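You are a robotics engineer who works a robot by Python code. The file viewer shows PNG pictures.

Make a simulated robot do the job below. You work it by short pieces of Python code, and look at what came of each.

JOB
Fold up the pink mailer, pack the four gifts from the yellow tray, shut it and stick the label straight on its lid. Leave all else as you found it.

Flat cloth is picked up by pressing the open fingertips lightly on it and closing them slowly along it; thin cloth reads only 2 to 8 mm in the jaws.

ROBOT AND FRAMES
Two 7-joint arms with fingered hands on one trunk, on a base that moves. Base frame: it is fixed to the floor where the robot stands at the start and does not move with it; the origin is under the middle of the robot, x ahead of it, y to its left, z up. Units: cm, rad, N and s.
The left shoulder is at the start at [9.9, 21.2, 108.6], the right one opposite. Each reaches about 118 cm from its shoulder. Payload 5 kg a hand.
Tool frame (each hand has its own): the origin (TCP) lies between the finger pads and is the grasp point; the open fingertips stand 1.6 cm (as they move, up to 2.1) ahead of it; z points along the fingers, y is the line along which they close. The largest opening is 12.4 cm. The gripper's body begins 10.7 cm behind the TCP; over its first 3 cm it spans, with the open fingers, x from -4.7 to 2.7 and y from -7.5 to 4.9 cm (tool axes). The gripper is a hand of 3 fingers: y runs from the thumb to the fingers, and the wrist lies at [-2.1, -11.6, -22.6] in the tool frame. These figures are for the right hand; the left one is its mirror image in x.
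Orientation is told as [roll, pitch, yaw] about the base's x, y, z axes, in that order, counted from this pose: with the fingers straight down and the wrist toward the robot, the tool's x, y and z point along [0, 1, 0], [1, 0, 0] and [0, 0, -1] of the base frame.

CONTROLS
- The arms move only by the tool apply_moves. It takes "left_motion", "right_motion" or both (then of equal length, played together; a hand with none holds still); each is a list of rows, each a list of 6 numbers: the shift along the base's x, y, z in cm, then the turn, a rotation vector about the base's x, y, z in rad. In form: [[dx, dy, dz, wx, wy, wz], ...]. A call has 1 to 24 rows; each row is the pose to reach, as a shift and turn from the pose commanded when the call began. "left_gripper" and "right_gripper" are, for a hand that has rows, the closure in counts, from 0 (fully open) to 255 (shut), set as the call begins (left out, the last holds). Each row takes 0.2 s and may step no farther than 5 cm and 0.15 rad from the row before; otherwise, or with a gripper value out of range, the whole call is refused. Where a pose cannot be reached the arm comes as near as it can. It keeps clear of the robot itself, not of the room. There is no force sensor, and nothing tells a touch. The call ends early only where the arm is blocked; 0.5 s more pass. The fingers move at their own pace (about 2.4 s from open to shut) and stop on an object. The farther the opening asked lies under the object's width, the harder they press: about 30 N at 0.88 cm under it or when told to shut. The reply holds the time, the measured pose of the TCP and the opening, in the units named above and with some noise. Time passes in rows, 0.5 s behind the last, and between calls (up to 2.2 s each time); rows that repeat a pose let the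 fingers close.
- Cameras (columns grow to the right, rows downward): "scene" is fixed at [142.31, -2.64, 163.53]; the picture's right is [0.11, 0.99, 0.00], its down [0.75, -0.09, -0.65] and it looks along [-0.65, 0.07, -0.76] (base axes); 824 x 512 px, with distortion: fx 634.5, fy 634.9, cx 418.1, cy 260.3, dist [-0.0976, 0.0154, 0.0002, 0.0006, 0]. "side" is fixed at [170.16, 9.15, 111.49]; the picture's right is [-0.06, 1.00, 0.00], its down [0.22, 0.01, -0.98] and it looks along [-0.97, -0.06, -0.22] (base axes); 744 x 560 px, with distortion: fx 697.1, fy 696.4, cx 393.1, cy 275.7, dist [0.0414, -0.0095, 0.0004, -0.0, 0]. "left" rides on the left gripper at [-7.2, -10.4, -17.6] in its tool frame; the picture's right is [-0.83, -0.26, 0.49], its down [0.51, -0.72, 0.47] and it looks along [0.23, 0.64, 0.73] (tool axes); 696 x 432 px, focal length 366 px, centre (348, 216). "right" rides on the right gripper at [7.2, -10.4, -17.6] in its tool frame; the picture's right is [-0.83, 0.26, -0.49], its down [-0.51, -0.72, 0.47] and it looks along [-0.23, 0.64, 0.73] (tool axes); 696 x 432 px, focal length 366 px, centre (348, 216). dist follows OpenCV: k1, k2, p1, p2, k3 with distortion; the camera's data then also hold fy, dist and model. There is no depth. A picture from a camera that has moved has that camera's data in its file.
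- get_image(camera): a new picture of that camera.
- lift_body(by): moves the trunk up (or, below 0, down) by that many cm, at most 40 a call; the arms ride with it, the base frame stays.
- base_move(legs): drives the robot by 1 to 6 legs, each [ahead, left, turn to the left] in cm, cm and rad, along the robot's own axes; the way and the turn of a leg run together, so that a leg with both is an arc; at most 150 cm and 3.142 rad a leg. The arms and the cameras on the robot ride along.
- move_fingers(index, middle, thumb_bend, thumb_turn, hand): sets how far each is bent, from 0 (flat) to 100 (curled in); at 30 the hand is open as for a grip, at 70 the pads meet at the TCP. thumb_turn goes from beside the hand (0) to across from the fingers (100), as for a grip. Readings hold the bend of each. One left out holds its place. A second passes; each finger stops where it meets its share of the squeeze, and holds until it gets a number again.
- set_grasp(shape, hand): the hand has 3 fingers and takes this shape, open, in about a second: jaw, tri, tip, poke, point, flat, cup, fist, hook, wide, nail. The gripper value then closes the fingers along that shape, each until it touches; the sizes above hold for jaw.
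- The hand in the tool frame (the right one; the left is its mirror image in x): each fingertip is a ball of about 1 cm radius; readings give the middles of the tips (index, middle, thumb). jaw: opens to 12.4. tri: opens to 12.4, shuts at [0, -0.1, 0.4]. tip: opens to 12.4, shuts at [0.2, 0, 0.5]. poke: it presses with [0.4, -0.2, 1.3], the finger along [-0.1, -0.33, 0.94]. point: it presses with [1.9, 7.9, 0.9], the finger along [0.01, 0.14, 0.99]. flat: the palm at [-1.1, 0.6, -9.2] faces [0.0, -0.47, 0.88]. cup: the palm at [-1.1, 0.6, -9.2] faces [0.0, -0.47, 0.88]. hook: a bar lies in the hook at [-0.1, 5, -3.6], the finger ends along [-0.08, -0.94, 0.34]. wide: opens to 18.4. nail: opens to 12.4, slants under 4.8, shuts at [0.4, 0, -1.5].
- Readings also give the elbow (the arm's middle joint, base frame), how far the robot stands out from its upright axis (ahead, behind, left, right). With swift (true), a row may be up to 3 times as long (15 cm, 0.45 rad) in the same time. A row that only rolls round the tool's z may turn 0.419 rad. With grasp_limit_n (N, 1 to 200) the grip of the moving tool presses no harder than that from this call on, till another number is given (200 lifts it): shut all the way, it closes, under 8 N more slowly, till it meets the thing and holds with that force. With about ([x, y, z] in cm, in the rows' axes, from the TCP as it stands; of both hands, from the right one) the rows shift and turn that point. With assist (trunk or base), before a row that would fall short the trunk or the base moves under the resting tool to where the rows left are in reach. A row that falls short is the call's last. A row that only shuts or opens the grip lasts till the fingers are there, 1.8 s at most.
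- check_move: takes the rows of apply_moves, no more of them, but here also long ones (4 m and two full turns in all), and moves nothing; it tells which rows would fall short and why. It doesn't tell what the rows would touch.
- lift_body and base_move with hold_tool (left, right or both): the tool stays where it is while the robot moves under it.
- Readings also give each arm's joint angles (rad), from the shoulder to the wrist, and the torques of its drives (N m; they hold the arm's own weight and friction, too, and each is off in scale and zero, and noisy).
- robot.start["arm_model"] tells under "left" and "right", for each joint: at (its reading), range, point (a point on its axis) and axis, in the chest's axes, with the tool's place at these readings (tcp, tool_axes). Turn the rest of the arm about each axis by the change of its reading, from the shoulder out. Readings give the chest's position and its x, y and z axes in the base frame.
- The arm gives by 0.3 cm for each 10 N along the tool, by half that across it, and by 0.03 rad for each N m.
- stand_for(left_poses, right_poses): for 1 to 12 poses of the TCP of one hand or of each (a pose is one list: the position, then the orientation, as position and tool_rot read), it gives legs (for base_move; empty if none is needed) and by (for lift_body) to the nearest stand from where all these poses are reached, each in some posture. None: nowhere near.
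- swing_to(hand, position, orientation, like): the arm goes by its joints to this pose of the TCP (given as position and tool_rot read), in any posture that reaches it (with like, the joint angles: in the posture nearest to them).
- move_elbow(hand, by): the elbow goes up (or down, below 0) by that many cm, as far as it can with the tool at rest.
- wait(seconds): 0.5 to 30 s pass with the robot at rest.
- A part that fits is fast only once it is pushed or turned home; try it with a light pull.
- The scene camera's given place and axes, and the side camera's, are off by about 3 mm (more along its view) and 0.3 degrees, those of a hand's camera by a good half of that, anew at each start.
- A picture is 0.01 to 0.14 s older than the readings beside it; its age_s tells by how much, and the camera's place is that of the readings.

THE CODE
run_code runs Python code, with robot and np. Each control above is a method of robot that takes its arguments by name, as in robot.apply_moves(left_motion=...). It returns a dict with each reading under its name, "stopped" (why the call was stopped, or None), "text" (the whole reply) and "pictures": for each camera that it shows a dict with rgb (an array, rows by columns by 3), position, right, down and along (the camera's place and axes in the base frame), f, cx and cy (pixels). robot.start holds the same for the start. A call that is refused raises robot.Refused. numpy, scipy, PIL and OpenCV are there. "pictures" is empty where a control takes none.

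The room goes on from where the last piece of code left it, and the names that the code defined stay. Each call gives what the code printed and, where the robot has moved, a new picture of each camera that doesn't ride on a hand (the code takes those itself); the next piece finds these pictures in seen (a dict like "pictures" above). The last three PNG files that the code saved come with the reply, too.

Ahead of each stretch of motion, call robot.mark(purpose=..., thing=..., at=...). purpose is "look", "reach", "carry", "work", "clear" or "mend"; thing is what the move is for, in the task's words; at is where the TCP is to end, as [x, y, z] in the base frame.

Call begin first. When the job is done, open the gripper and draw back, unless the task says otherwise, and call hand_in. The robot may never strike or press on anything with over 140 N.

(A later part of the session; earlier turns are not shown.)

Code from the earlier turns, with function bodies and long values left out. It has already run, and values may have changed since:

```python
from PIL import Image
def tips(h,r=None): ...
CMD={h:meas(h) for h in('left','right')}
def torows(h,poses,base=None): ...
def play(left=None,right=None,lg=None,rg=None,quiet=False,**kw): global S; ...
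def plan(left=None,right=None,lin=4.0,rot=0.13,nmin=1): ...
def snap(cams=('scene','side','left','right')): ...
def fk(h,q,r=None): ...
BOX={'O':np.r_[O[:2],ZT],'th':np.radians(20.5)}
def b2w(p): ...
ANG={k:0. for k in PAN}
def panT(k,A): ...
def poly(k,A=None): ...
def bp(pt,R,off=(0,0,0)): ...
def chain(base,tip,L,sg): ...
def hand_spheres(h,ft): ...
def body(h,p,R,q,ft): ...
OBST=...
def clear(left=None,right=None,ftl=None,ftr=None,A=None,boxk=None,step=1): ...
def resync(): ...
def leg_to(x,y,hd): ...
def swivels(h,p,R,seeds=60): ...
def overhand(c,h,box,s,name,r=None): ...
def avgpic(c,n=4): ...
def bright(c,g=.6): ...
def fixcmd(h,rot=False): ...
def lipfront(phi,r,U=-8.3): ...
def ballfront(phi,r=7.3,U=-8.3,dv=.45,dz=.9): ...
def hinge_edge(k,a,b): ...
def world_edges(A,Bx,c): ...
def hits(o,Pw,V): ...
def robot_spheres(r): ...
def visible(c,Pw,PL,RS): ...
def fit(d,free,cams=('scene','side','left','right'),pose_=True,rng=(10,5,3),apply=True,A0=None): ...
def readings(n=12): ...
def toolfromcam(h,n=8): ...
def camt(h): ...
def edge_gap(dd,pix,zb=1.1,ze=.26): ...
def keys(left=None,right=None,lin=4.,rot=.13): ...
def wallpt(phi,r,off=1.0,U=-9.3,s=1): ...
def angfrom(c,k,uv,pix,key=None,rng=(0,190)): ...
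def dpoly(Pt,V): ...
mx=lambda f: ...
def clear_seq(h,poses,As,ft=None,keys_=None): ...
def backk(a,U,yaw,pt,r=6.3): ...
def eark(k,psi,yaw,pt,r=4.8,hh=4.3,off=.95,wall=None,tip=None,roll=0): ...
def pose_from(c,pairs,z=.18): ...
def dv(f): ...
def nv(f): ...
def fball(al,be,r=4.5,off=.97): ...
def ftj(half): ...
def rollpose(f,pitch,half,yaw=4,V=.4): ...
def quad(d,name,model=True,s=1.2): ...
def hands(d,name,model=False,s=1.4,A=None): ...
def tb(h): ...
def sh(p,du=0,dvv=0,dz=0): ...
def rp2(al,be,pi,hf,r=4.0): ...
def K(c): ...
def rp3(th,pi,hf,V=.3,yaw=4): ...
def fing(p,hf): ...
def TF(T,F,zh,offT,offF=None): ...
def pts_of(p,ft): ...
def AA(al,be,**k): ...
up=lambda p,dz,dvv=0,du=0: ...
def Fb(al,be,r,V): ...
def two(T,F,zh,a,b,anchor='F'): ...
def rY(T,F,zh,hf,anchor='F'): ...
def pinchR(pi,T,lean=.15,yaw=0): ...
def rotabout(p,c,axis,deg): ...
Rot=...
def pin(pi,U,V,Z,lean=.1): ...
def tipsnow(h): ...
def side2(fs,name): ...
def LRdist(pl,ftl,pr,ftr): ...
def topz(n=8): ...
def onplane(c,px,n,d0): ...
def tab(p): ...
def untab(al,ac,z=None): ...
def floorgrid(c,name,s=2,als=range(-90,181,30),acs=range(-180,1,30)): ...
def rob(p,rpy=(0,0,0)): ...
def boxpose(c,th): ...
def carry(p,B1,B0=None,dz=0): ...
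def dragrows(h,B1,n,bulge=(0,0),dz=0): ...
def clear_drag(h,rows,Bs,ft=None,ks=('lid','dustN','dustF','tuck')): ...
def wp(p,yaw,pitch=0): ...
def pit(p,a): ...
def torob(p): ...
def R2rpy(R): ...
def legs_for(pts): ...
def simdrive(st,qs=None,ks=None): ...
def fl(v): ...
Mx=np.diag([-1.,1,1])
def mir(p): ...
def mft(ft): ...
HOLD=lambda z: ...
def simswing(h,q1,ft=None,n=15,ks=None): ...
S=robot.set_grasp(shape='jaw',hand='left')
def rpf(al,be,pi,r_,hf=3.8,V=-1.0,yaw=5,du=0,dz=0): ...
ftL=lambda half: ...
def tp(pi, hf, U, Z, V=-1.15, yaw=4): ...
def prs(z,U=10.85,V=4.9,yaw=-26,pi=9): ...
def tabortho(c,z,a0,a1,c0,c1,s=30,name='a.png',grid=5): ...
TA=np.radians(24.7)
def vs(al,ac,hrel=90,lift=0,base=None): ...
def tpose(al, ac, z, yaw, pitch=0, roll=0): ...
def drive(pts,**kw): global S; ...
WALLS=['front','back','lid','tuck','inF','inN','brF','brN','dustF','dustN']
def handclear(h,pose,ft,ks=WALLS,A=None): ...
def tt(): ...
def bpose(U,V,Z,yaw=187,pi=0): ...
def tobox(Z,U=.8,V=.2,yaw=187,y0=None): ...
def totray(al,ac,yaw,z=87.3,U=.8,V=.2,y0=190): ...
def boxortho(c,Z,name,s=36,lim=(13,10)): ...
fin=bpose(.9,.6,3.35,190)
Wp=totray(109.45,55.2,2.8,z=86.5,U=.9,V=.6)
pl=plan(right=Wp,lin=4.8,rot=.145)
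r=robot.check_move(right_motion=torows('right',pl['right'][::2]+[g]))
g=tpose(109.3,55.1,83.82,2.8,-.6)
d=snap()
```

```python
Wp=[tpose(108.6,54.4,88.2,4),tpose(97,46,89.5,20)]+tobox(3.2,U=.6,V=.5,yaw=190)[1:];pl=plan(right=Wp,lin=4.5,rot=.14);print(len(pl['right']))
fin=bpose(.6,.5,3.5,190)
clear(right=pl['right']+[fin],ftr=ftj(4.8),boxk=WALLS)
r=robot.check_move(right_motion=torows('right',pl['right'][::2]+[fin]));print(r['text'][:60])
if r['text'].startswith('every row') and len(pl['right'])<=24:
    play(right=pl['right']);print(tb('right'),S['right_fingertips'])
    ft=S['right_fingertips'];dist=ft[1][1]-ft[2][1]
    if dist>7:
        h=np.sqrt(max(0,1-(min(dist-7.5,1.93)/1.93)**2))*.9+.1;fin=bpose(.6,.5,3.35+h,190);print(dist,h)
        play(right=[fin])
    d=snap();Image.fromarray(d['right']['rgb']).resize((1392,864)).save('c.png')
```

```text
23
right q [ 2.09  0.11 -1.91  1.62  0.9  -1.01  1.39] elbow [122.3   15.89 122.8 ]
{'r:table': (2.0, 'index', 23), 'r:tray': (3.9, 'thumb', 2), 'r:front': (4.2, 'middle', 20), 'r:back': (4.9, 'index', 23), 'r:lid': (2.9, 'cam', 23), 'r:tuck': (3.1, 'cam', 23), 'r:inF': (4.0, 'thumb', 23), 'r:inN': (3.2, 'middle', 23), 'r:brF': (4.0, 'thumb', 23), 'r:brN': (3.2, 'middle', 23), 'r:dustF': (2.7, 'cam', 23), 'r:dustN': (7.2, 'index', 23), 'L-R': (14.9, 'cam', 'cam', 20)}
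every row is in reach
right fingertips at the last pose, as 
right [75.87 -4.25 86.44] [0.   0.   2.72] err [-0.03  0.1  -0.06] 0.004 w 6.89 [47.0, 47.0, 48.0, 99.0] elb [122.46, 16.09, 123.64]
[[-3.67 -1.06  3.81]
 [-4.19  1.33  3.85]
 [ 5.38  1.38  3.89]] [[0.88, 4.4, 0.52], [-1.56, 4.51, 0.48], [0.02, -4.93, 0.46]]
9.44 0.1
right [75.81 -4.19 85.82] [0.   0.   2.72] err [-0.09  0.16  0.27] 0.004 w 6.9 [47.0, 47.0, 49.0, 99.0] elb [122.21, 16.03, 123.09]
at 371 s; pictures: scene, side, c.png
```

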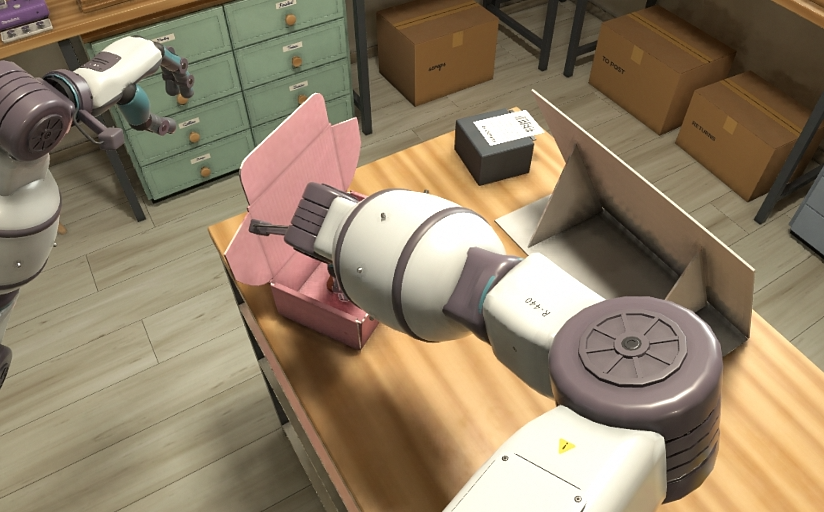

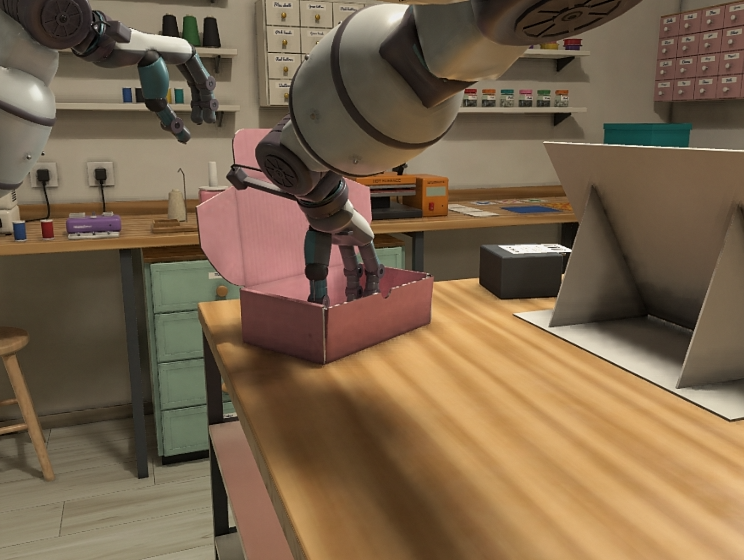

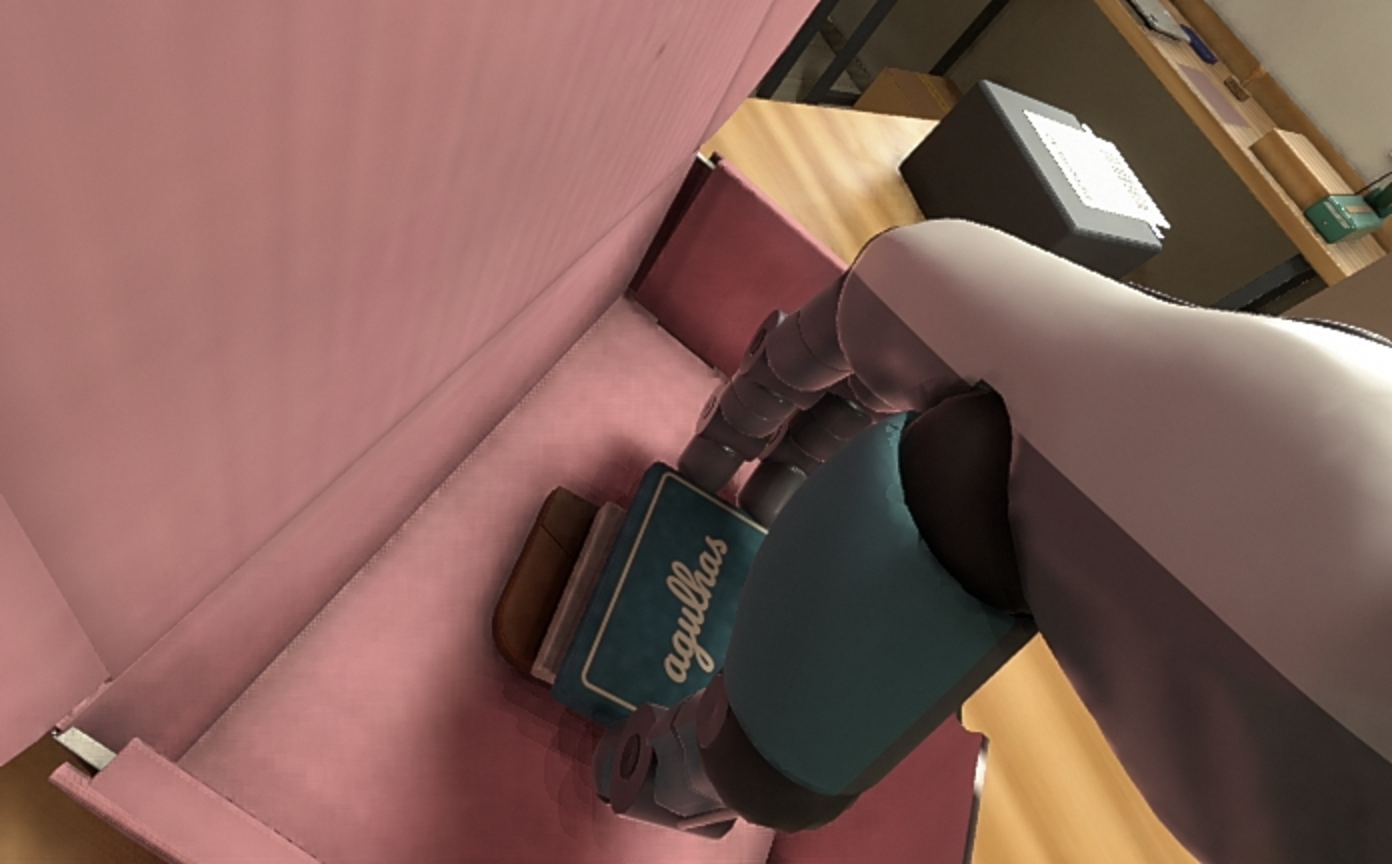

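```python
Wp=totray(101.25,43.97,-14.9,z=85.6,U=.6,V=.5);Wp[3]=tpose(72,26,93.5,45);Wp[4]=tpose(92,36,91,-2);pl=plan(right=Wp,lin=4.7,rot=.145);print(len(pl['right']))
g=tpose(101.25,43.97,82.0,-14.9)
clear(right=pl['right'],ftr=ftj(5.35),boxk=WALLS)
r=robot.check_move(right_motion=torows('right',pl['right'][::2]+[g]));print(r['text'][:60])
if r['text'].startswith('every row'):
    robot.mark(purpose='clear',thing='teal needle book (gift)',at=[float(x) for x in pl['right'][2][0]])
    play(right=[CMD['right']],rg=80)
    play(right=pl['right'][:3])
    robot.mark(purpose='reach',thing='card of red buttons (gift)',at=[float(x) for x in g[0]])
    S=robot.set_grasp(shape='nail',hand='right')
    play(right=pl['right'][3:],rg=138)
    d=snap();c5=avgpic('right',8)
    Image.fromarray(np.asarray(c5['rgb']).astype(np.uint8)).resize((1392,864)).save('c.png')
    tabortho(c5,82.9,92,112,36,54,56,'a.png',grid=1);print(S['right_fingertips'],tab(c5['position']),c5['position'],tt())
```

```text
22
right q [ 2.13  0.94 -1.99  1.35  1.33 -1.76  2.56] elbow [159.32  26.61 122.81]
{'r:table': (2.0, 'index', 21), 'r:tray': (0.4, 'thumb', 21), 'r:front': (3.1, 'index', 2), 'r:back': (5.6, 'index', 0), 'r:lid': (5.0, 'cam', 0), 'r:tuck': (3.8, 'cam', 0), 'r:inF': (4.3, 'thumb', 0), 'r:inN': (4.0, 'middle', 0), 'r:brF': (4.3, 'thumb', 0), 'r:brN': (4.0, 'middle', 0), 'r:dustF': (5.4, 'cam', 0), 'r:dustN': (7.6, 'index', 0), 'L-R': (15.4, 'cam', 'cam', 1)}
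every row is in reach
right fingertips at the last pose, as 
right [76.01 -4.28 85.5 ] [0.   0.   2.72] err [ 0.11  0.07 -0.05] 0.003 w 8.67 [42.0, 42.0, 42.0, 99.0] elb [122.21, 16.1, 123.2]
right [81.29  1.89 93.94] [ 0.01 -0.    2.59] err [ 0.17  0.29 -0.08] 0.008 w 8.59 [42.0, 42.0, 42.0, 99.0] elb [128.41, 19.8, 128.81]
right [134.82  51.82  85.38] [ 0.   -0.    0.17] err [ 0.51 -0.04 -0.22] 0.006 w 5.72 [57.0, 93.0, 43.0, 100.0] elb [159.62, 26.82, 122.79]
[[0.09, 3.73, -0.74], [-1.26, -0.36, -5.75], [0.28, -3.94, -0.91]] [93.61 53.69] [123.3   57.5  103.19] [[105.32, 42.83, 86.13], [101.0, 42.59, 91.13], [97.96, 45.03, 86.28]]
at 379 s; pictures: scene, side, c.png, a.png
```

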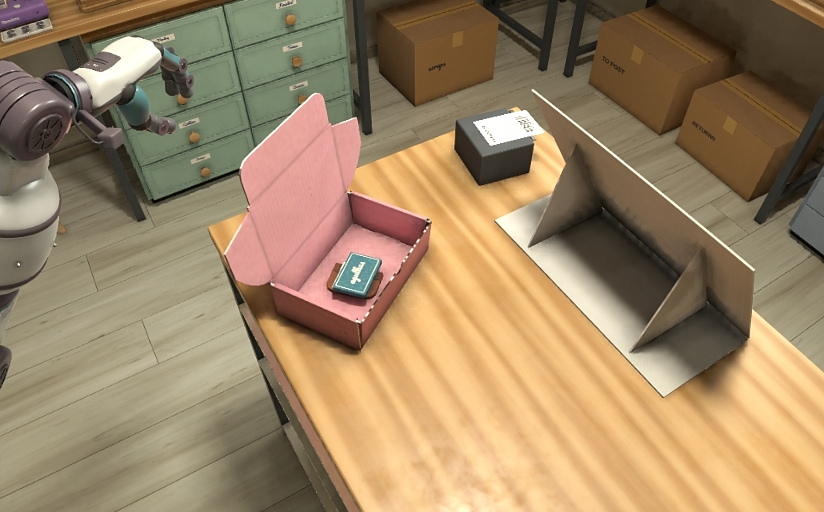

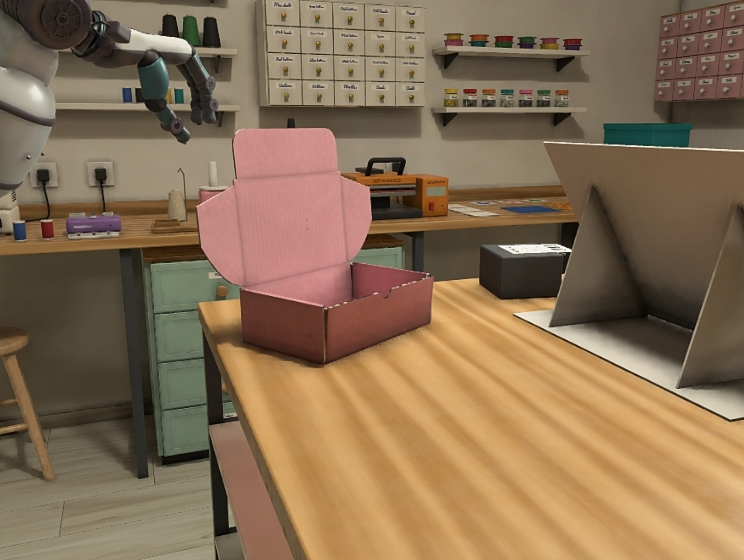

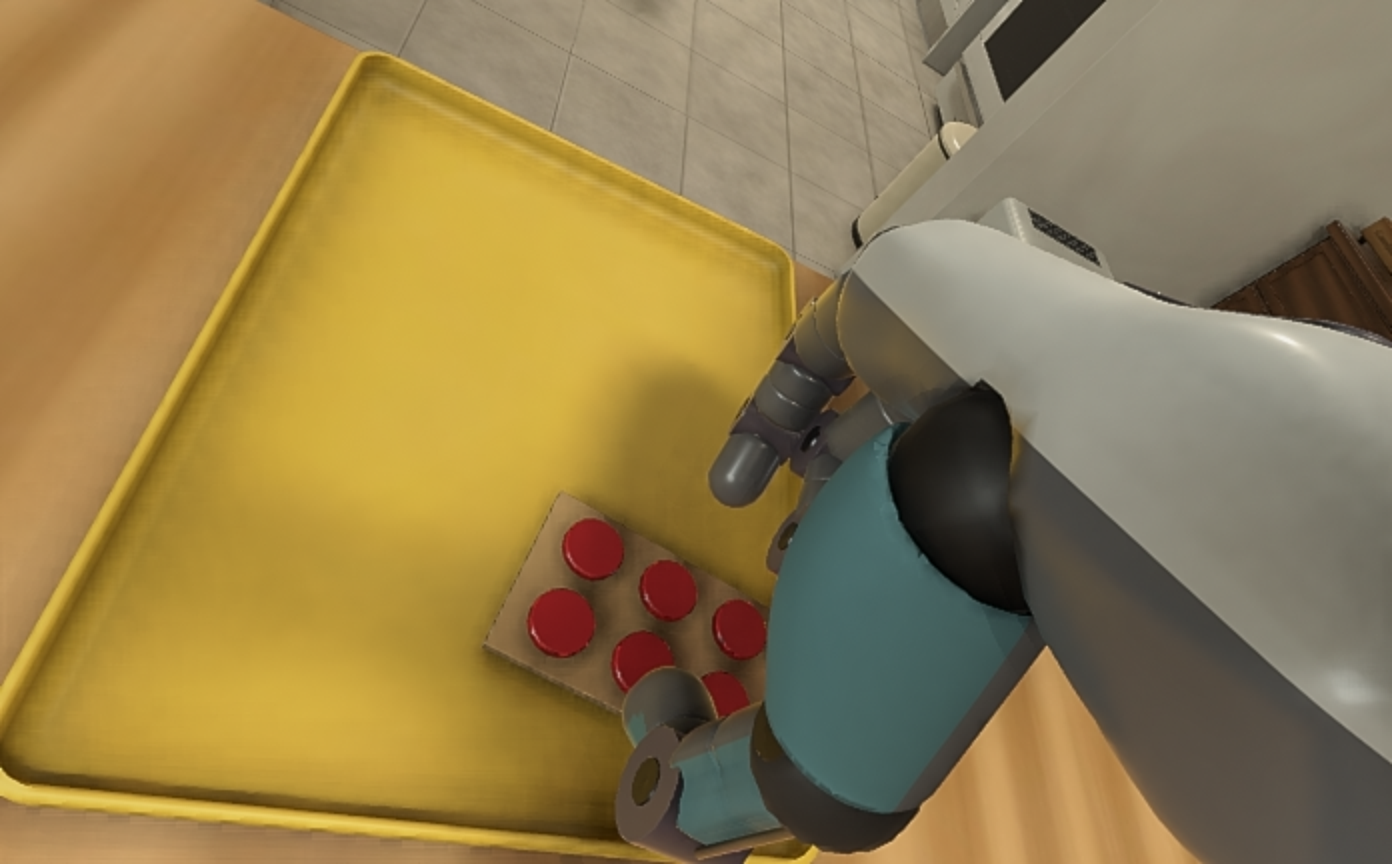

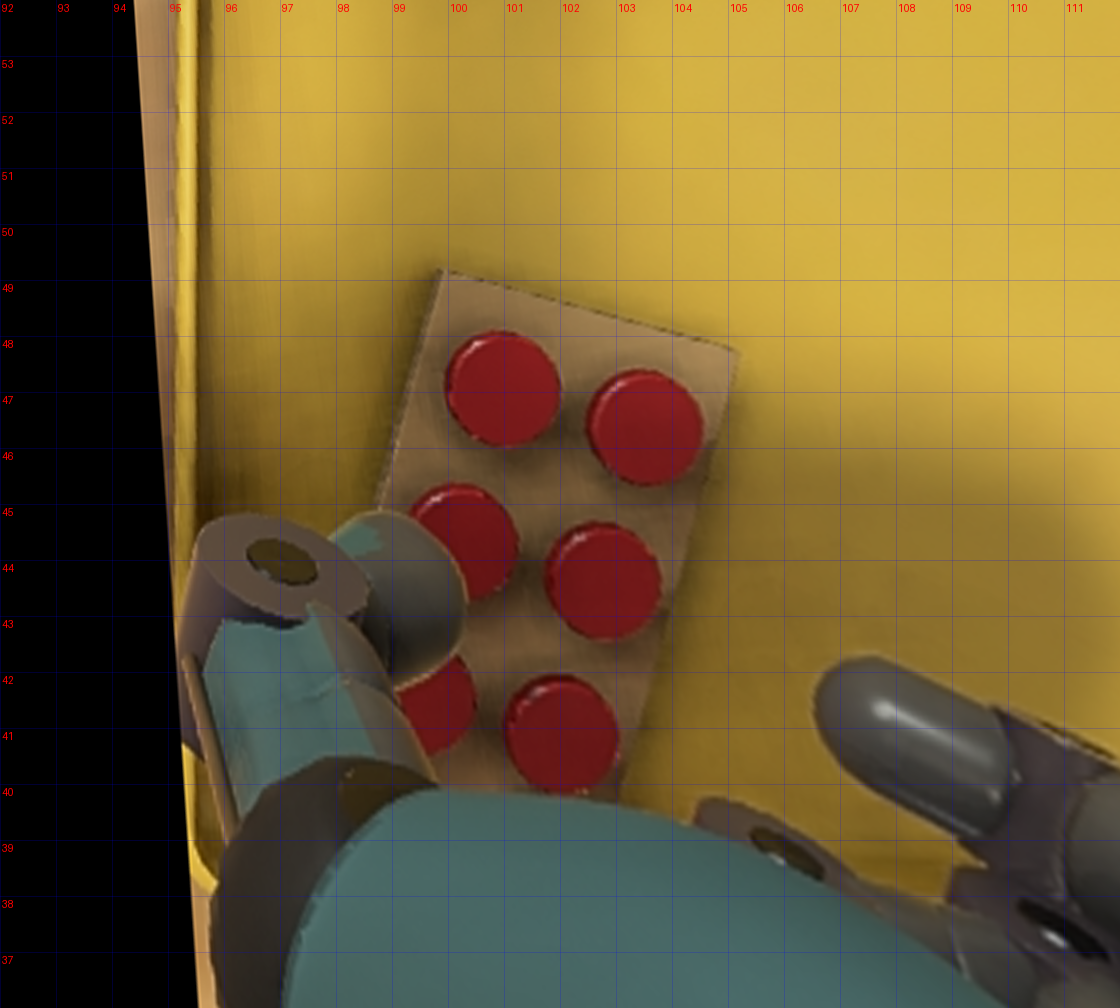

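```python
e=np.array([-.25,.05,0])
def cp(z): p_,R_=tpose(101.35,44.0,z,-14.9,-.8);return (p_+e,R_)
play(right=[cp(84.3),cp(83.2)],rg=148);print(tt(),S['right_fingertips'])
T=tips('right');mid=(T[0]+T[2])/2;err=np.array(untab(101.35,44.08))-mid[:2];print(err)
e[:2]+=err*.9
play(right=[cp(82.2)]);print(tt())
play(right=[cp(81.95),cp(81.9)],rg=255);print(tt(),S['right_fingertips'])
robot.mark(purpose='carry',thing='card of red buttons (gift)',at=[float(x) for x in b2w((.8,.4,2.8))])
play(right=[cp(81.9+z) for z in(.4,.8,1.3,1.9,2.6)]);print(S['right_fingertips'])
d=snap();Image.fromarray(d['right']['rgb']).resize((1392,864)).save('c.png');tabortho(avgpic('right'),82.9,92,112,36,54,50,'b.png',grid=1);print(d['right']['position'],tipsnow('right'))
```

```text
right [134.37  52.15  83.13] [-0.   -0.01  0.17] err [ 0.23  0.17 -0.07] 0.006 w 5.49 [60.0, 93.0, 43.0, 100.0] elb [158.31, 26.55, 121.67]
[[104.71, 43.51, 84.1], [100.57, 43.08, 88.93], [98.19, 45.25, 84.16]] [[0.18, 3.37, -0.93], [-1.32, -0.46, -5.81], [0.15, -3.38, -1.07]]
[ 0.03 -0.31]
right [134.32  51.78  82.37] [ 0.   -0.    0.16] err [0.15 0.09 0.17] 0.012 w 5.13 [60.0, 93.0, 44.0, 100.0] elb [158.32, 26.7, 121.22]
[[104.69, 43.17, 83.48], [100.43, 42.72, 88.06], [98.01, 45.04, 83.75]]
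right [134.19  51.8   82.29] [0.   0.01 0.17] err [0.02 0.11 0.39] 0.019 w 4.25 [66.0, 93.0, 47.0, 100.0] elb [158.53, 26.61, 121.16]
[[104.27, 43.61, 83.67], [100.38, 42.79, 87.98], [98.06, 45.1, 83.82]] [[0.47, 3.13, -1.4], [-1.33, -0.43, -5.69], [0.3, -3.25, -1.51]]
right [134.32  51.72  84.36] [-0.   -0.01  0.17] err [ 0.15  0.03 -0.14] 0.006 w 3.67 [70.0, 100.0, 50.0, 100.0] elb [158.76, 26.88, 122.45]
[[0.36, 2.75, -1.39], [-1.31, -0.36, -7.07], [0.4, -3.06, -1.47]]
[122.69  57.2  102.02] [[19.59 81.83  3.7 ]
 [18.33 78.34  9.4 ]
 [15.34 77.77  3.7 ]]
at 383 s; pictures: scene, side, c.png, b.png
```

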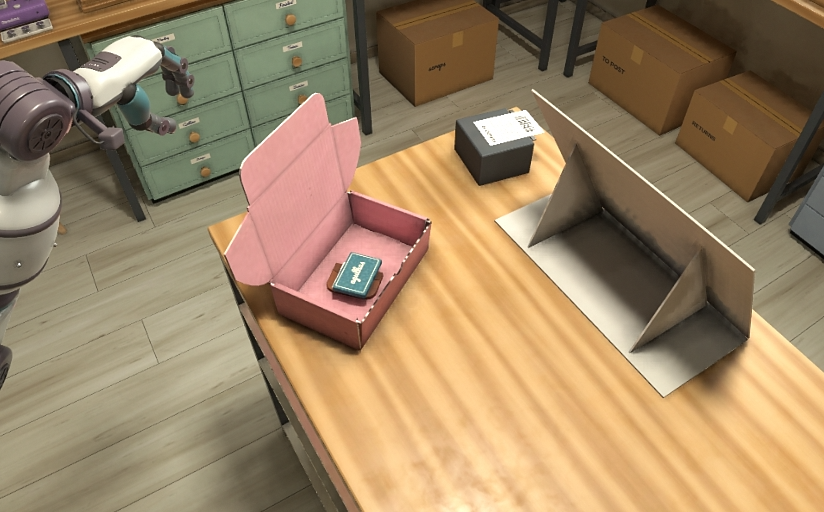

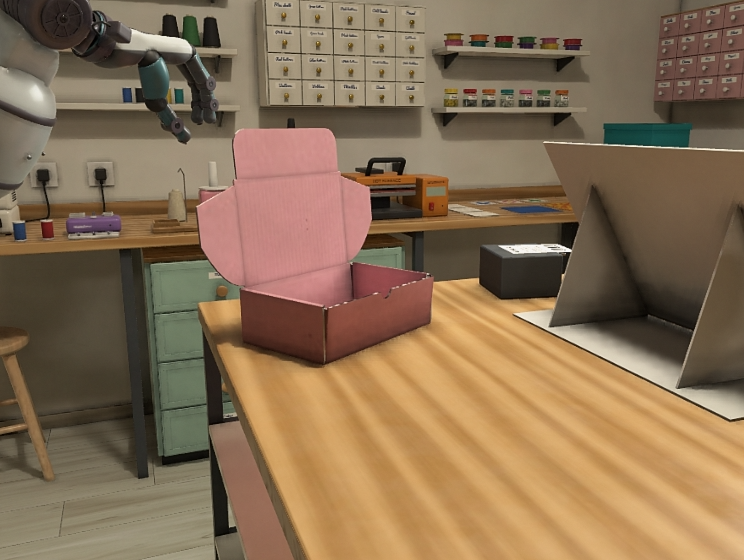

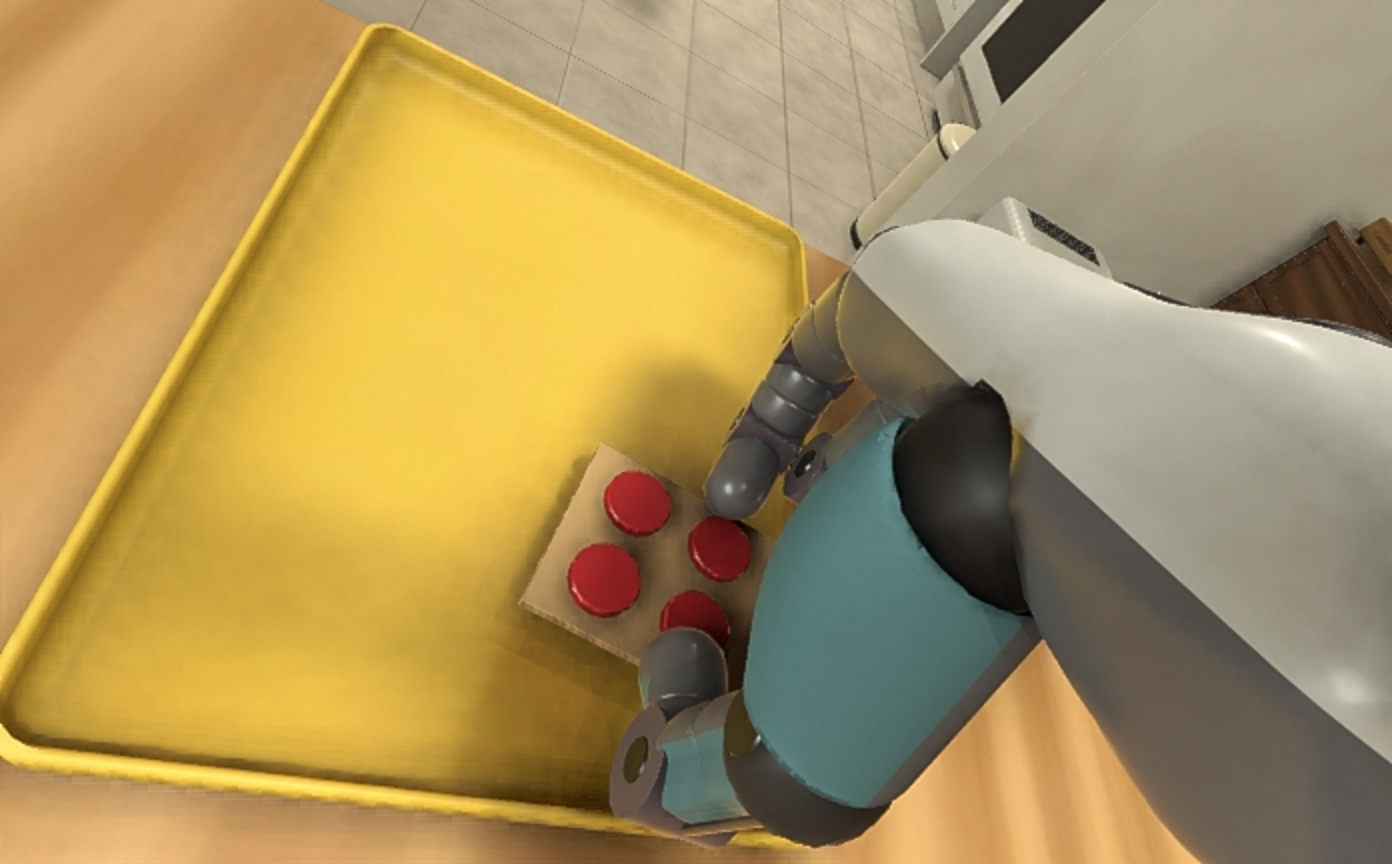

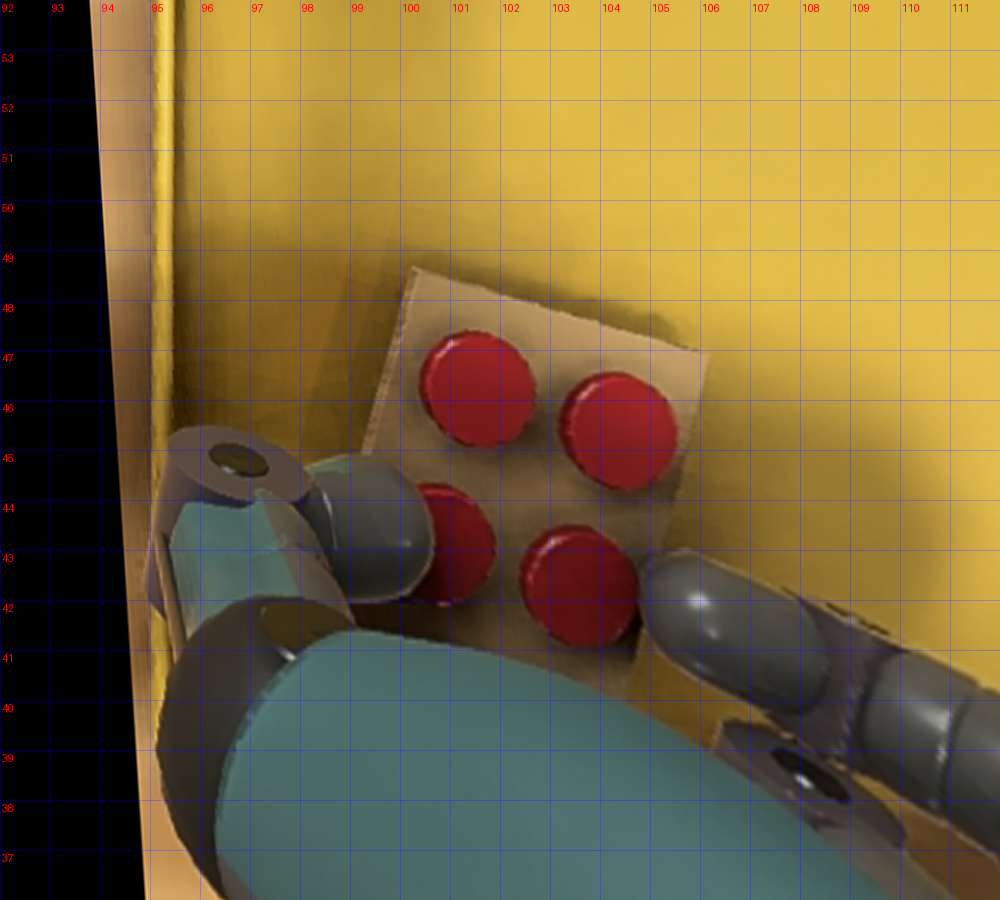

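```python
Wp=[tpose(100.3,43,86.5,-12),tpose(90,36,88,8),tpose(70,27,89.5,55)]+tobox(3.0,U=.8,V=.6,yaw=190)[2:];pl=plan(right=Wp,lin=4.4,rot=.14);print(len(pl['right']))
fin=bpose(.8,.6,3.05,190)
clear(right=pl['right']+[fin],boxk=WALLS)
r=robot.check_move(right_motion=torows('right',pl['right'][::2]+[fin]));print(r['text'][:60])
if r['text'].startswith('every row') and len(pl['right'])<24:
    play(right=pl['right']+[fin]);print(tb('right'),S['right_fingertips'])
    d=snap();Image.fromarray(d['right']['rgb']).resize((1392,864)).save('c.png')
```

```text
23
right q [ 2.11  0.1  -1.94  1.62  0.91 -1.    1.41] elbow [122.14  15.82 123.28]
{'r:table': (3.4, 'index', 23), 'r:tray': (3.3, 'thumb', 0), 'r:front': (5.0, 'middle', 23), 'r:back': (5.1, 'index', 23), 'r:lid': (3.1, 'cam', 23), 'r:tuck': (3.3, 'cam', 23), 'r:inF': (3.1, 'thumb', 23), 'r:inN': (4.5, 'index', 23), 'r:brF': (3.1, 'thumb', 23), 'r:brN': (4.5, 'index', 23), 'r:dustF': (2.7, 'cam', 23), 'r:dustN': (7.1, 'index', 23), 'L-R': (14.7, 'cam', 'cam', 20)}
every row is in reach
right fingertips at the last pose, as 
right [76.25 -4.38 85.27] [ 0.   -0.    2.73] err [ 0.12 -0.    0.12] 0.005 w 3.67 [70.0, 100.0, 50.0, 100.0] elb [122.41, 15.78, 123.26]
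[[-1.85 -0.22  4.6 ]
 [ 0.92  2.05 10.19]
 [ 4.04  0.88  4.72]] [[0.4, 2.87, -1.42], [-1.34, -0.23, -7.03], [0.34, -3.12, -1.56]]
at 388 s; pictures: scene, side, c.png
```

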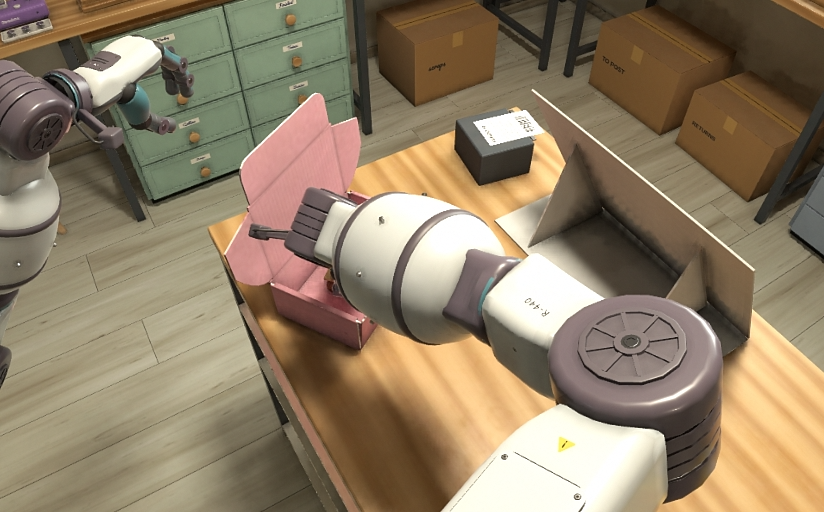

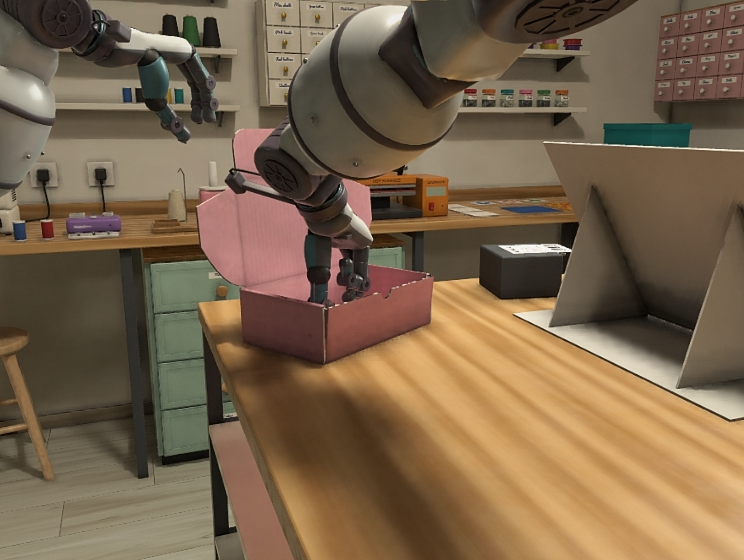

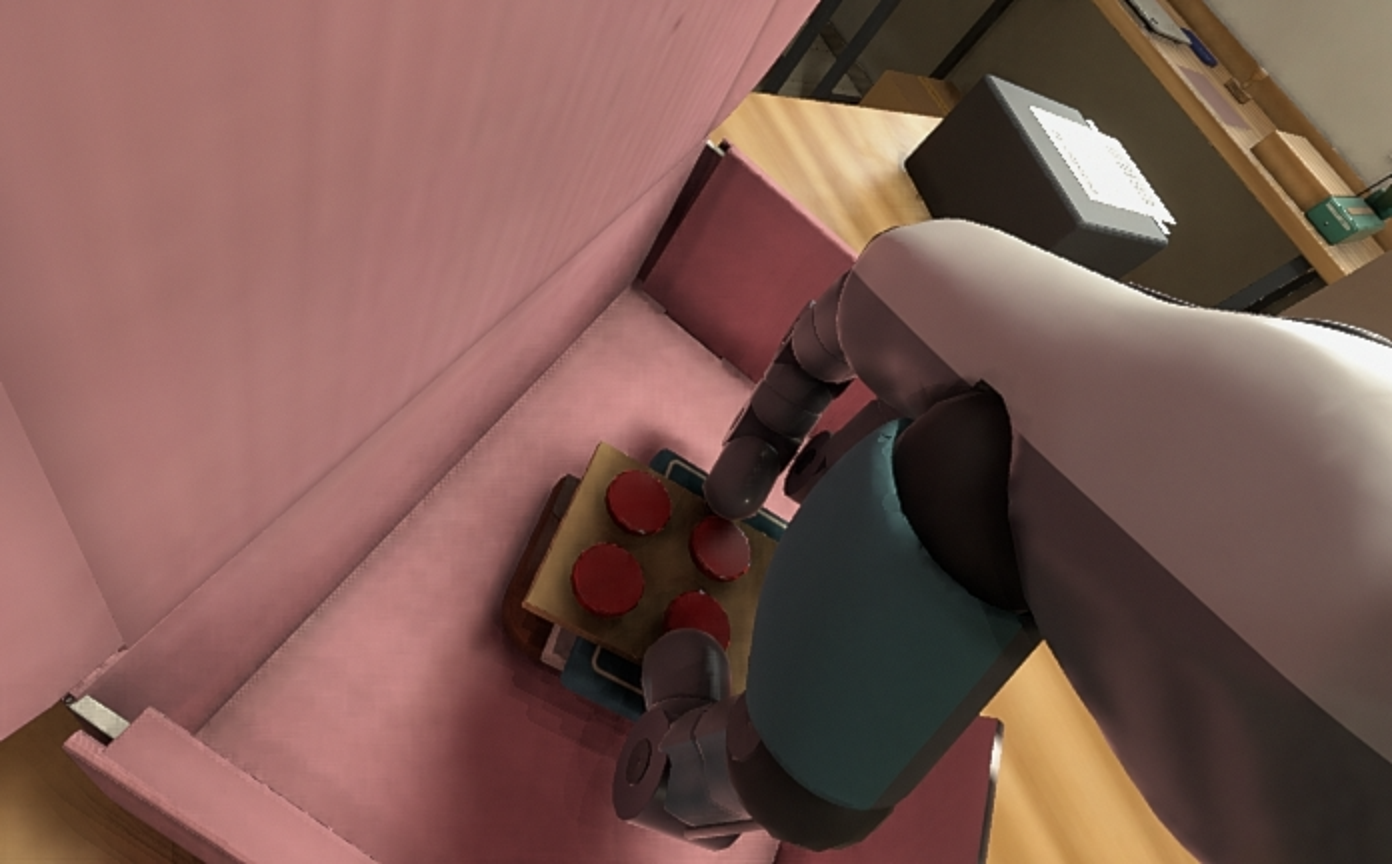

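```python
print(S['time'],S['right_shape'],S['right_gripper_width'],tb('right'))
A_={**ANG,'back':90,'lid':0}
print(poly('dustF',A_).round(2).tolist());print(poly('tuck',A_).round(2).tolist());print(poly('lid',A_).round(2).tolist());print(poly('front',{**ANG,'front':90}).round(2).tolist())
print([np.c_[np.array([tab(v) for v in V]),V[:,2]].round(1).tolist() for V in OBST['board']])
print([np.c_[np.array([tab(v) for v in V]),V[:,2]].round(1).tolist() for V in OBST['disp']])
print(S['trunk travel left (down, up)'],S['left_joint angles'],S['right_joint angles'])
for h in('left','right'):
    p_,R_,J,ax=fk(h,np.array(S[h+'_joint angles']));print(h,'joint7 axis in tool',(R_.T@ax[6]).round(2),'j6 point',(R_.T@(J[5]-p_)).round(1))
```

```text
388.5 nail 3.67 [[-1.85 -0.22  4.6 ]
 [ 0.92  2.05 10.19]
 [ 4.04  0.88  4.72]]
[[10.55, -7.4, 7.75], [12.0, -7.4, 8.05], [13.3, -7.4, 8.8], [15.0, -7.4, 10.6], [16.9, -7.4, 13.8], [16.9, -7.4, 19.0], [10.55, -7.4, 21.25]]
[[-10.1, -7.4, 21.9], [10.1, -7.4, 21.9], [10.1, -7.4, 26.6], [9.5, -7.4, 28.0], [8.1, -7.4, 28.6], [-8.1, -7.4, 28.6], [-9.5, -7.4, 28.0], [-10.1, -7.4, 26.6]]
[[-10.55, -7.4, 7.5], [10.55, -7.4, 7.5], [10.55, -7.4, 21.95], [-10.55, -7.4, 21.95]]
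[[-11.35, 7.4, 0.1], [11.35, 7.4, 0.1], [11.35, 7.4, 7.4], [1.1, 7.4, 7.4], [0.0, 7.4, 6.4], [-1.1, 7.4, 7.4], [-11.35, 7.4, 7.4]]
[[[24.8, 49.4, 108.5], [67.0, 49.3, 108.5], [66.8, 64.6, 82.1], [24.8, 64.4, 82.1]], [[24.8, 45.3, 82.1], [66.8, 45.3, 82.1], [66.8, 64.6, 82.1], [24.8, 64.4, 82.1]], [[32.8, 46.8, 82.1], [32.8, 64.4, 82.1], [32.8, 53.1, 101.9]], [[58.8, 46.8, 82.1], [58.8, 64.4, 82.1], [58.8, 53.1, 101.9]]]
[[[16.4, 48.3, 84.6], [5.2, 49.7, 84.6], [7.0, 63.9, 84.6], [18.2, 62.5, 84.6]], [[16.4, 48.3, 87.1], [5.2, 49.7, 87.1], [7.0, 63.9, 87.1], [18.2, 62.5, 87.1]], [[16.4, 48.3, 89.5], [5.2, 49.7, 89.5], [7.0, 63.9, 89.5], [18.2, 62.5, 89.5]]]
[-42.0, 14.3] [0.719, 0.696, 0.367, 2.388, 0.353, -1.614, 0.456] [2.105, 0.11, -1.937, 1.627, 0.902, -0.993, 1.417]
left joint7 axis in tool [-0.  -0.6 -0.8] j6 point [  2.1 -11.6 -22.6]
right joint7 axis in tool [0.  0.6 0.8] j6 point [ -2.1 -11.6 -22.6]
at 388 s; pictures: none, as the robot has not moved
```

```python
HV,HZ=-7.75,7.5
def lidv(lam): l=np.radians(lam);return np.array([0,np.sin(l),np.cos(l)]),np.array([0,np.cos(l),-np.sin(l)])
def flapB(de,lam,a=9.5,s=4.0,lead=0,back=0,hv=None,off=0):
    """right hand on the F dust flap, in the box frame"""
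    e,n=lidv(lam);U=np.array([1.,0,0]);dr=np.radians(de);f=np.cos(dr)*U+np.sin(dr)*n
    c=np.array([10.55,HV if hv is None else hv,HZ])+a*e+s*f+off*(-np.sin(dr)*U+np.cos(dr)*n)
    e2,n2=lidv(lam-back);d2=np.radians(de+lead);y=-np.sin(d2)*U+np.cos(d2)*n2;z=-e2;R=np.c_[np.cross(y,z),y,z]
    return c-R@np.array([0,0,.45]),R
def inbox(pb,O=None,th=None):
    O=BOX['O'] if O is None else O;Rb=Rot.from_euler('z',BOX['th'] if th is None else th).as_matrix();return O+Rb@pb[0],Rb@pb[1]
def mirB(pb): return Mx@pb[0],Mx@pb[1]@Mx
def geo(h,pose,r,ft,psis=(-30,0,30,60)):
    x,y,hd=r['robot x, y, heading'];sg=1 if h=='left' else -1;Rz=Rot.from_euler('z',hd).as_matrix();sh_=np.array([x,y,0])+Rz@np.array([7.6,21.1*sg,122.5+r.get('lift',0)])
    p_,R_=pose;w=p_+R_@np.array([2.1*sg,-11.6,-22.6]);L=np.linalg.norm(w-sh_);out=[]
    if L>91.5 or L<38: return L,None
    u=(w-sh_)/L;o=np.cross([0,0,1.],u)*sg;o/=np.linalg.norm(o);upv=np.cross(u,o)*sg;a1=(48**2-44.3**2+L*L)/(2*L);rr=np.sqrt(48**2-a1*a1)
    hs=hand_spheres(h,ft);hp=hs[:,:3]@R_.T+p_;ch=min((dpoly(hp,V)-hs[:,3]).min() for V in OBST['board'][:1])
    for ps in psis:
        el=sh_+u*a1+rr*(np.cos(np.radians(ps))*o+np.sin(np.radians(ps))*upv);f=(w-el)/44.3
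        bend=np.degrees(np.arccos(f@(R_@np.array([0,.6,.8]))));t=np.linspace(0,1,9)[:,None];Pf_=el+(w-el)*t;rad=np.array([7,6.5,6,7,8.5,8.7,8,6,5.7])
        out.append((round(bend),round(min(ch,(dpoly(Pf_,OBST['board'][0])-rad).min()),1)))
    return round(L),out
def stance(al,ac,h,lift=0): return {'robot x, y, heading':[*untab(al,ac),TA+np.radians(h)],'lift':lift}
for (ba,bc,vd),st_ in [((24,17.7,0),(-43,18,0)),((18,18,-10),(-43,26,-8)),((16,18,-15),(-43,30,-12)),((15,19,-20),(-43,34,-15)),((20,17,-20),(-43,30,-12)),((15,17,0),(-43,20,0))]:
  for lift in (0,10):
    O=np.array(untab(ba,bc,82.1));th=TA+np.radians(vd-90);r=stance(*st_,lift);print('box',ba,bc,vd,'stand',st_,lift)
    for nm,pb in (('start',flapB(0,-4)),('mid',flapB(92,-4)),('end',flapB(92,40))):
        print('  ',nm,'L',geo('left',inbox(mirB(pb),O,th),r,mft(ftj(1.2))),'R',geo('right',inbox(pb,O,th),r,ftj(1.2),psis=(0,30,60))[0:2])
```

```text
box 24 17.7 0 stand (-43, 18, 0) 0
   start L (38, [(101, np.float64(15.2)), (82, np.float64(15.2)), (60, np.float64(15.2)), (38, np.float64(15.2))]) R (38, [(81, np.float64(43.4)), (59, np.float64(43.4)), (38, np.float64(43.4))])
   mid L (56, [(83, np.float64(6.4)), (59, np.float64(9.6)), (39, np.float64(11.9)), (33, np.float64(11.9))]) R (56, [(59, np.float64(36.6)), (39, np.float64(36.6)), (34, np.float64(36.6))])
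   end L (78, [(105, np.float64(-6.7)), (92, np.float64(-4.6)), (84, np.float64(-0.2)), (83, np.float64(2.9))]) R (79, [(93, np.float64(37.1)), (84, np.float64(37.1)), (83, np.float64(37.1))])
box 24 17.7 0 stand (-43, 18, 0) 10
   start L (40, [(91, np.float64(15.2)), (77, np.float64(15.2)), (61, np.float64(15.2)), (46, np.float64(15.2))]) R (40, [(77, np.float64(43.4)), (61, np.float64(43.4)), (46, np.float64(43.4))])
   mid L (57, [(78, np.float64(7.8)), (54, np.float64(10.6)), (32, np.float64(11.9)), (26, np.float64(11.9))]) R (57, [(54, np.float64(36.6)), (33, np.float64(36.6)), (26, np.float64(36.6))])
   end L (81, [(103, np.float64(-5.6)), (90, np.float64(-2.7)), (82, np.float64(0.7)), (80, np.float64(3.5))]) R (81, [(90, np.float64(37.1)), (82, np.float64(37.1)), (81, np.float64(37.1))])
box 18 18 -10 stand (-43, 26, -8) 0
   start L (np.float64(33.0941575332579), None) R (np.float64(32.30512056906336), None)
   mid L (51, [(84, np.float64(6.5)), (59, np.float64(9.9)), (37, np.float64(12.3)), (31, np.float64(12.3))]) R (50, [(57, np.float64(37.1)), (34, np.float64(37.1)), (27, np.float64(37.1))])
   end L (74, [(105, np.float64(-6.9)), (90, np.float64(-4.6)), (80, np.float64(0.8)), (79, np.float64(4.5))]) R (72, [(85, np.float64(38.2)), (76, np.float64(38.2)), (75, np.float64(38.2))])
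box 18 18 -10 stand (-43, 26, -8) 10
   start L (np.float64(34.92839200457962), None) R (np.float64(34.18172201881016), None)
   mid L (52, [(79, np.float64(8.0)), (54, np.float64(10.7)), (31, np.float64(12.3)), (23, np.float64(12.3))]) R (51, [(51, np.float64(37.1)), (27, np.float64(37.1)), (19, np.float64(37.1))])
   end L (76, [(102, np.float64(-5.8)), (87, np.float64(-2.7)), (77, np.float64(1.9)), (75, np.float64(5.2))]) R (75, [(83, np.float64(38.2)), (73, np.float64(38.2)), (71, np.float64(38.2))])
box 16 18 -15 stand (-43, 30, -12) 0
   start L (np.float64(32.06204350444482), None) R (np.float64(30.81322983007279), None)
   mid L (50, [(84, np.float64(5.9)), (59, np.float64(9.4)), (37, np.float64(12.4)), (31, np.float64(12.4))]) R (48, [(56, np.float64(37.5)), (32, np.float64(37.5)), (25, np.float64(37.5))])
   end L (73, [(105, np.float64(-7.6)), (89, np.float64(-4.2)), (80, np.float64(1.2)), (78, np.float64(5.6))]) R (71, [(83, np.float64(38.8)), (73, np.float64(38.8)), (72, np.float64(38.8))])
box 16 18 -15 stand (-43, 30, -12) 10
   start L (np.float64(33.95208298279215), None) R (np.float64(32.77536327411764), None)
   mid L (51, [(80, np.float64(7.4)), (54, np.float64(10.3)), (31, np.float64(12.4)), (23, np.float64(12.4))]) R (49, [(51, np.float64(37.5)), (26, np.float64(37.5)), (17, np.float64(37.5))])
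   end L (75, [(102, np.float64(-6.6)), (87, np.float64(-2.4)), (77, np.float64(2.7)), (74, np.float64(6.3))]) R (73, [(81, np.float64(38.8)), (70, np.float64(38.8)), (69, np.float64(38.8))])
box 15 19 -20 stand (-43, 34, -15) 0
   start L (np.float64(32.33958068114416), None) R (np.float64(30.174517810361362), None)
   mid L (51, [(85, np.float64(5.0)), (60, np.float64(8.7)), (39, np.float64(11.7)), (33, np.float64(11.7))]) R (47, [(55, np.float64(36.6)), (31, np.float64(36.6)), (22, np.float64(36.6))])
   end L (73, [(106, np.float64(-7.9)), (91, np.float64(-4.0)), (81, np.float64(1.4)), (79, np.float64(6.1))]) R (70, [(81, np.float64(38.4)), (71, np.float64(38.4)), (70, np.float64(38.4))])
box 15 19 -20 stand (-43, 34, -15) 10
   start L (np.float64(34.21429209879585), None) R (np.float64(32.175624784568), None)
   mid L (52, [(80, np.float64(6.5)), (55, np.float64(9.7)), (32, np.float64(11.7)), (25, np.float64(11.7))]) R (48, [(50, np.float64(36.6)), (24, np.float64(36.6)), (15, np.float64(36.6))])
   end L (76, [(104, np.float64(-7.6)), (88, np.float64(-2.2)), (78, np.float64(2.8)), (76, np.float64(6.8))]) R (72, [(79, np.float64(38.4)), (68, np.float64(38.4)), (67, np.float64(38.4))])
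box 20 17 -20 stand (-43, 30, -12) 0
   start L (np.float64(37.70144805218306), None) R (np.float64(34.004310978209936), None)
   mid L (56, [(87, np.float64(2.2)), (63, np.float64(7.0)), (44, np.float64(11.5)), (39, np.float64(11.9))]) R (50, [(55, np.float64(36.9)), (32, np.float64(36.9)), (23, np.float64(36.9))])
   end L (79, [(111, np.float64(-5.9)), (97, np.float64(-3.3)), (89, np.float64(2.6)), (87, np.float64(7.2))]) R (73, [(82, np.float64(40.0)), (73, np.float64(40.0)), (72, np.float64(40.0))])
box 20 17 -20 stand (-43, 30, -12) 10
   start L (39, [(85, np.float64(13.9)), (69, np.float64(13.9)), (53, np.float64(13.9)), (40, np.float64(13.9))]) R (np.float64(35.79193303374799), None)
   mid L (57, [(82, np.float64(4.4)), (58, np.float64(8.1)), (38, np.float64(11.9)), (32, np.float64(11.9))]) R (51, [(50, np.float64(36.9)), (25, np.float64(36.9)), (16, np.float64(36.9))])
   end L (81, [(108, np.float64(-4.4)), (95, np.float64(-0.8)), (86, np.float64(4.0)), (84, np.float64(8.3))]) R (75, [(80, np.float64(40.0)), (70, np.float64(40.0)), (69, np.float64(40.0))])
box 15 17 0 stand (-43, 20, 0) 0
   start L (np.float64(29.781184360677578), None) R (np.float64(28.87072811559603), None)
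   mid L (47, [(82, np.float64(12.1)), (56, np.float64(14.7)), (32, np.float64(16.3)), (24, np.float64(16.3))]) R (47, [(58, np.float64(39.3)), (35, np.float64(39.3)), (28, np.float64(39.3))])
   end L (70, [(99, np.float64(-4.4)), (83, np.float64(-3.8)), (72, np.float64(-0.1)), (71, np.float64(3.7))]) R (70, [(87, np.float64(37.8)), (76, np.float64(37.8)), (74, np.float64(37.8))])
box 15 17 0 stand (-43, 20, 0) 10
   start L (np.float64(31.80704712975033), None) R (np.float64(30.956231151646335), None)
   mid L (48, [(77, np.float64(13.6)), (51, np.float64(15.4)), (25, np.float64(16.3)), (16, np.float64(16.3))]) R (48, [(53, np.float64(39.3)), (28, np.float64(39.3)), (20, np.float64(39.3))])
   end L (72, [(97, np.float64(-3.9)), (80, np.float64(-2.6)), (69, np.float64(0.9)), (68, np.float64(4.4))]) R (72, [(84, np.float64(37.8)), (73, np.float64(37.8)), (70, np.float64(37.8))])
at 388 s; pictures: none, as the robot has not moved
```

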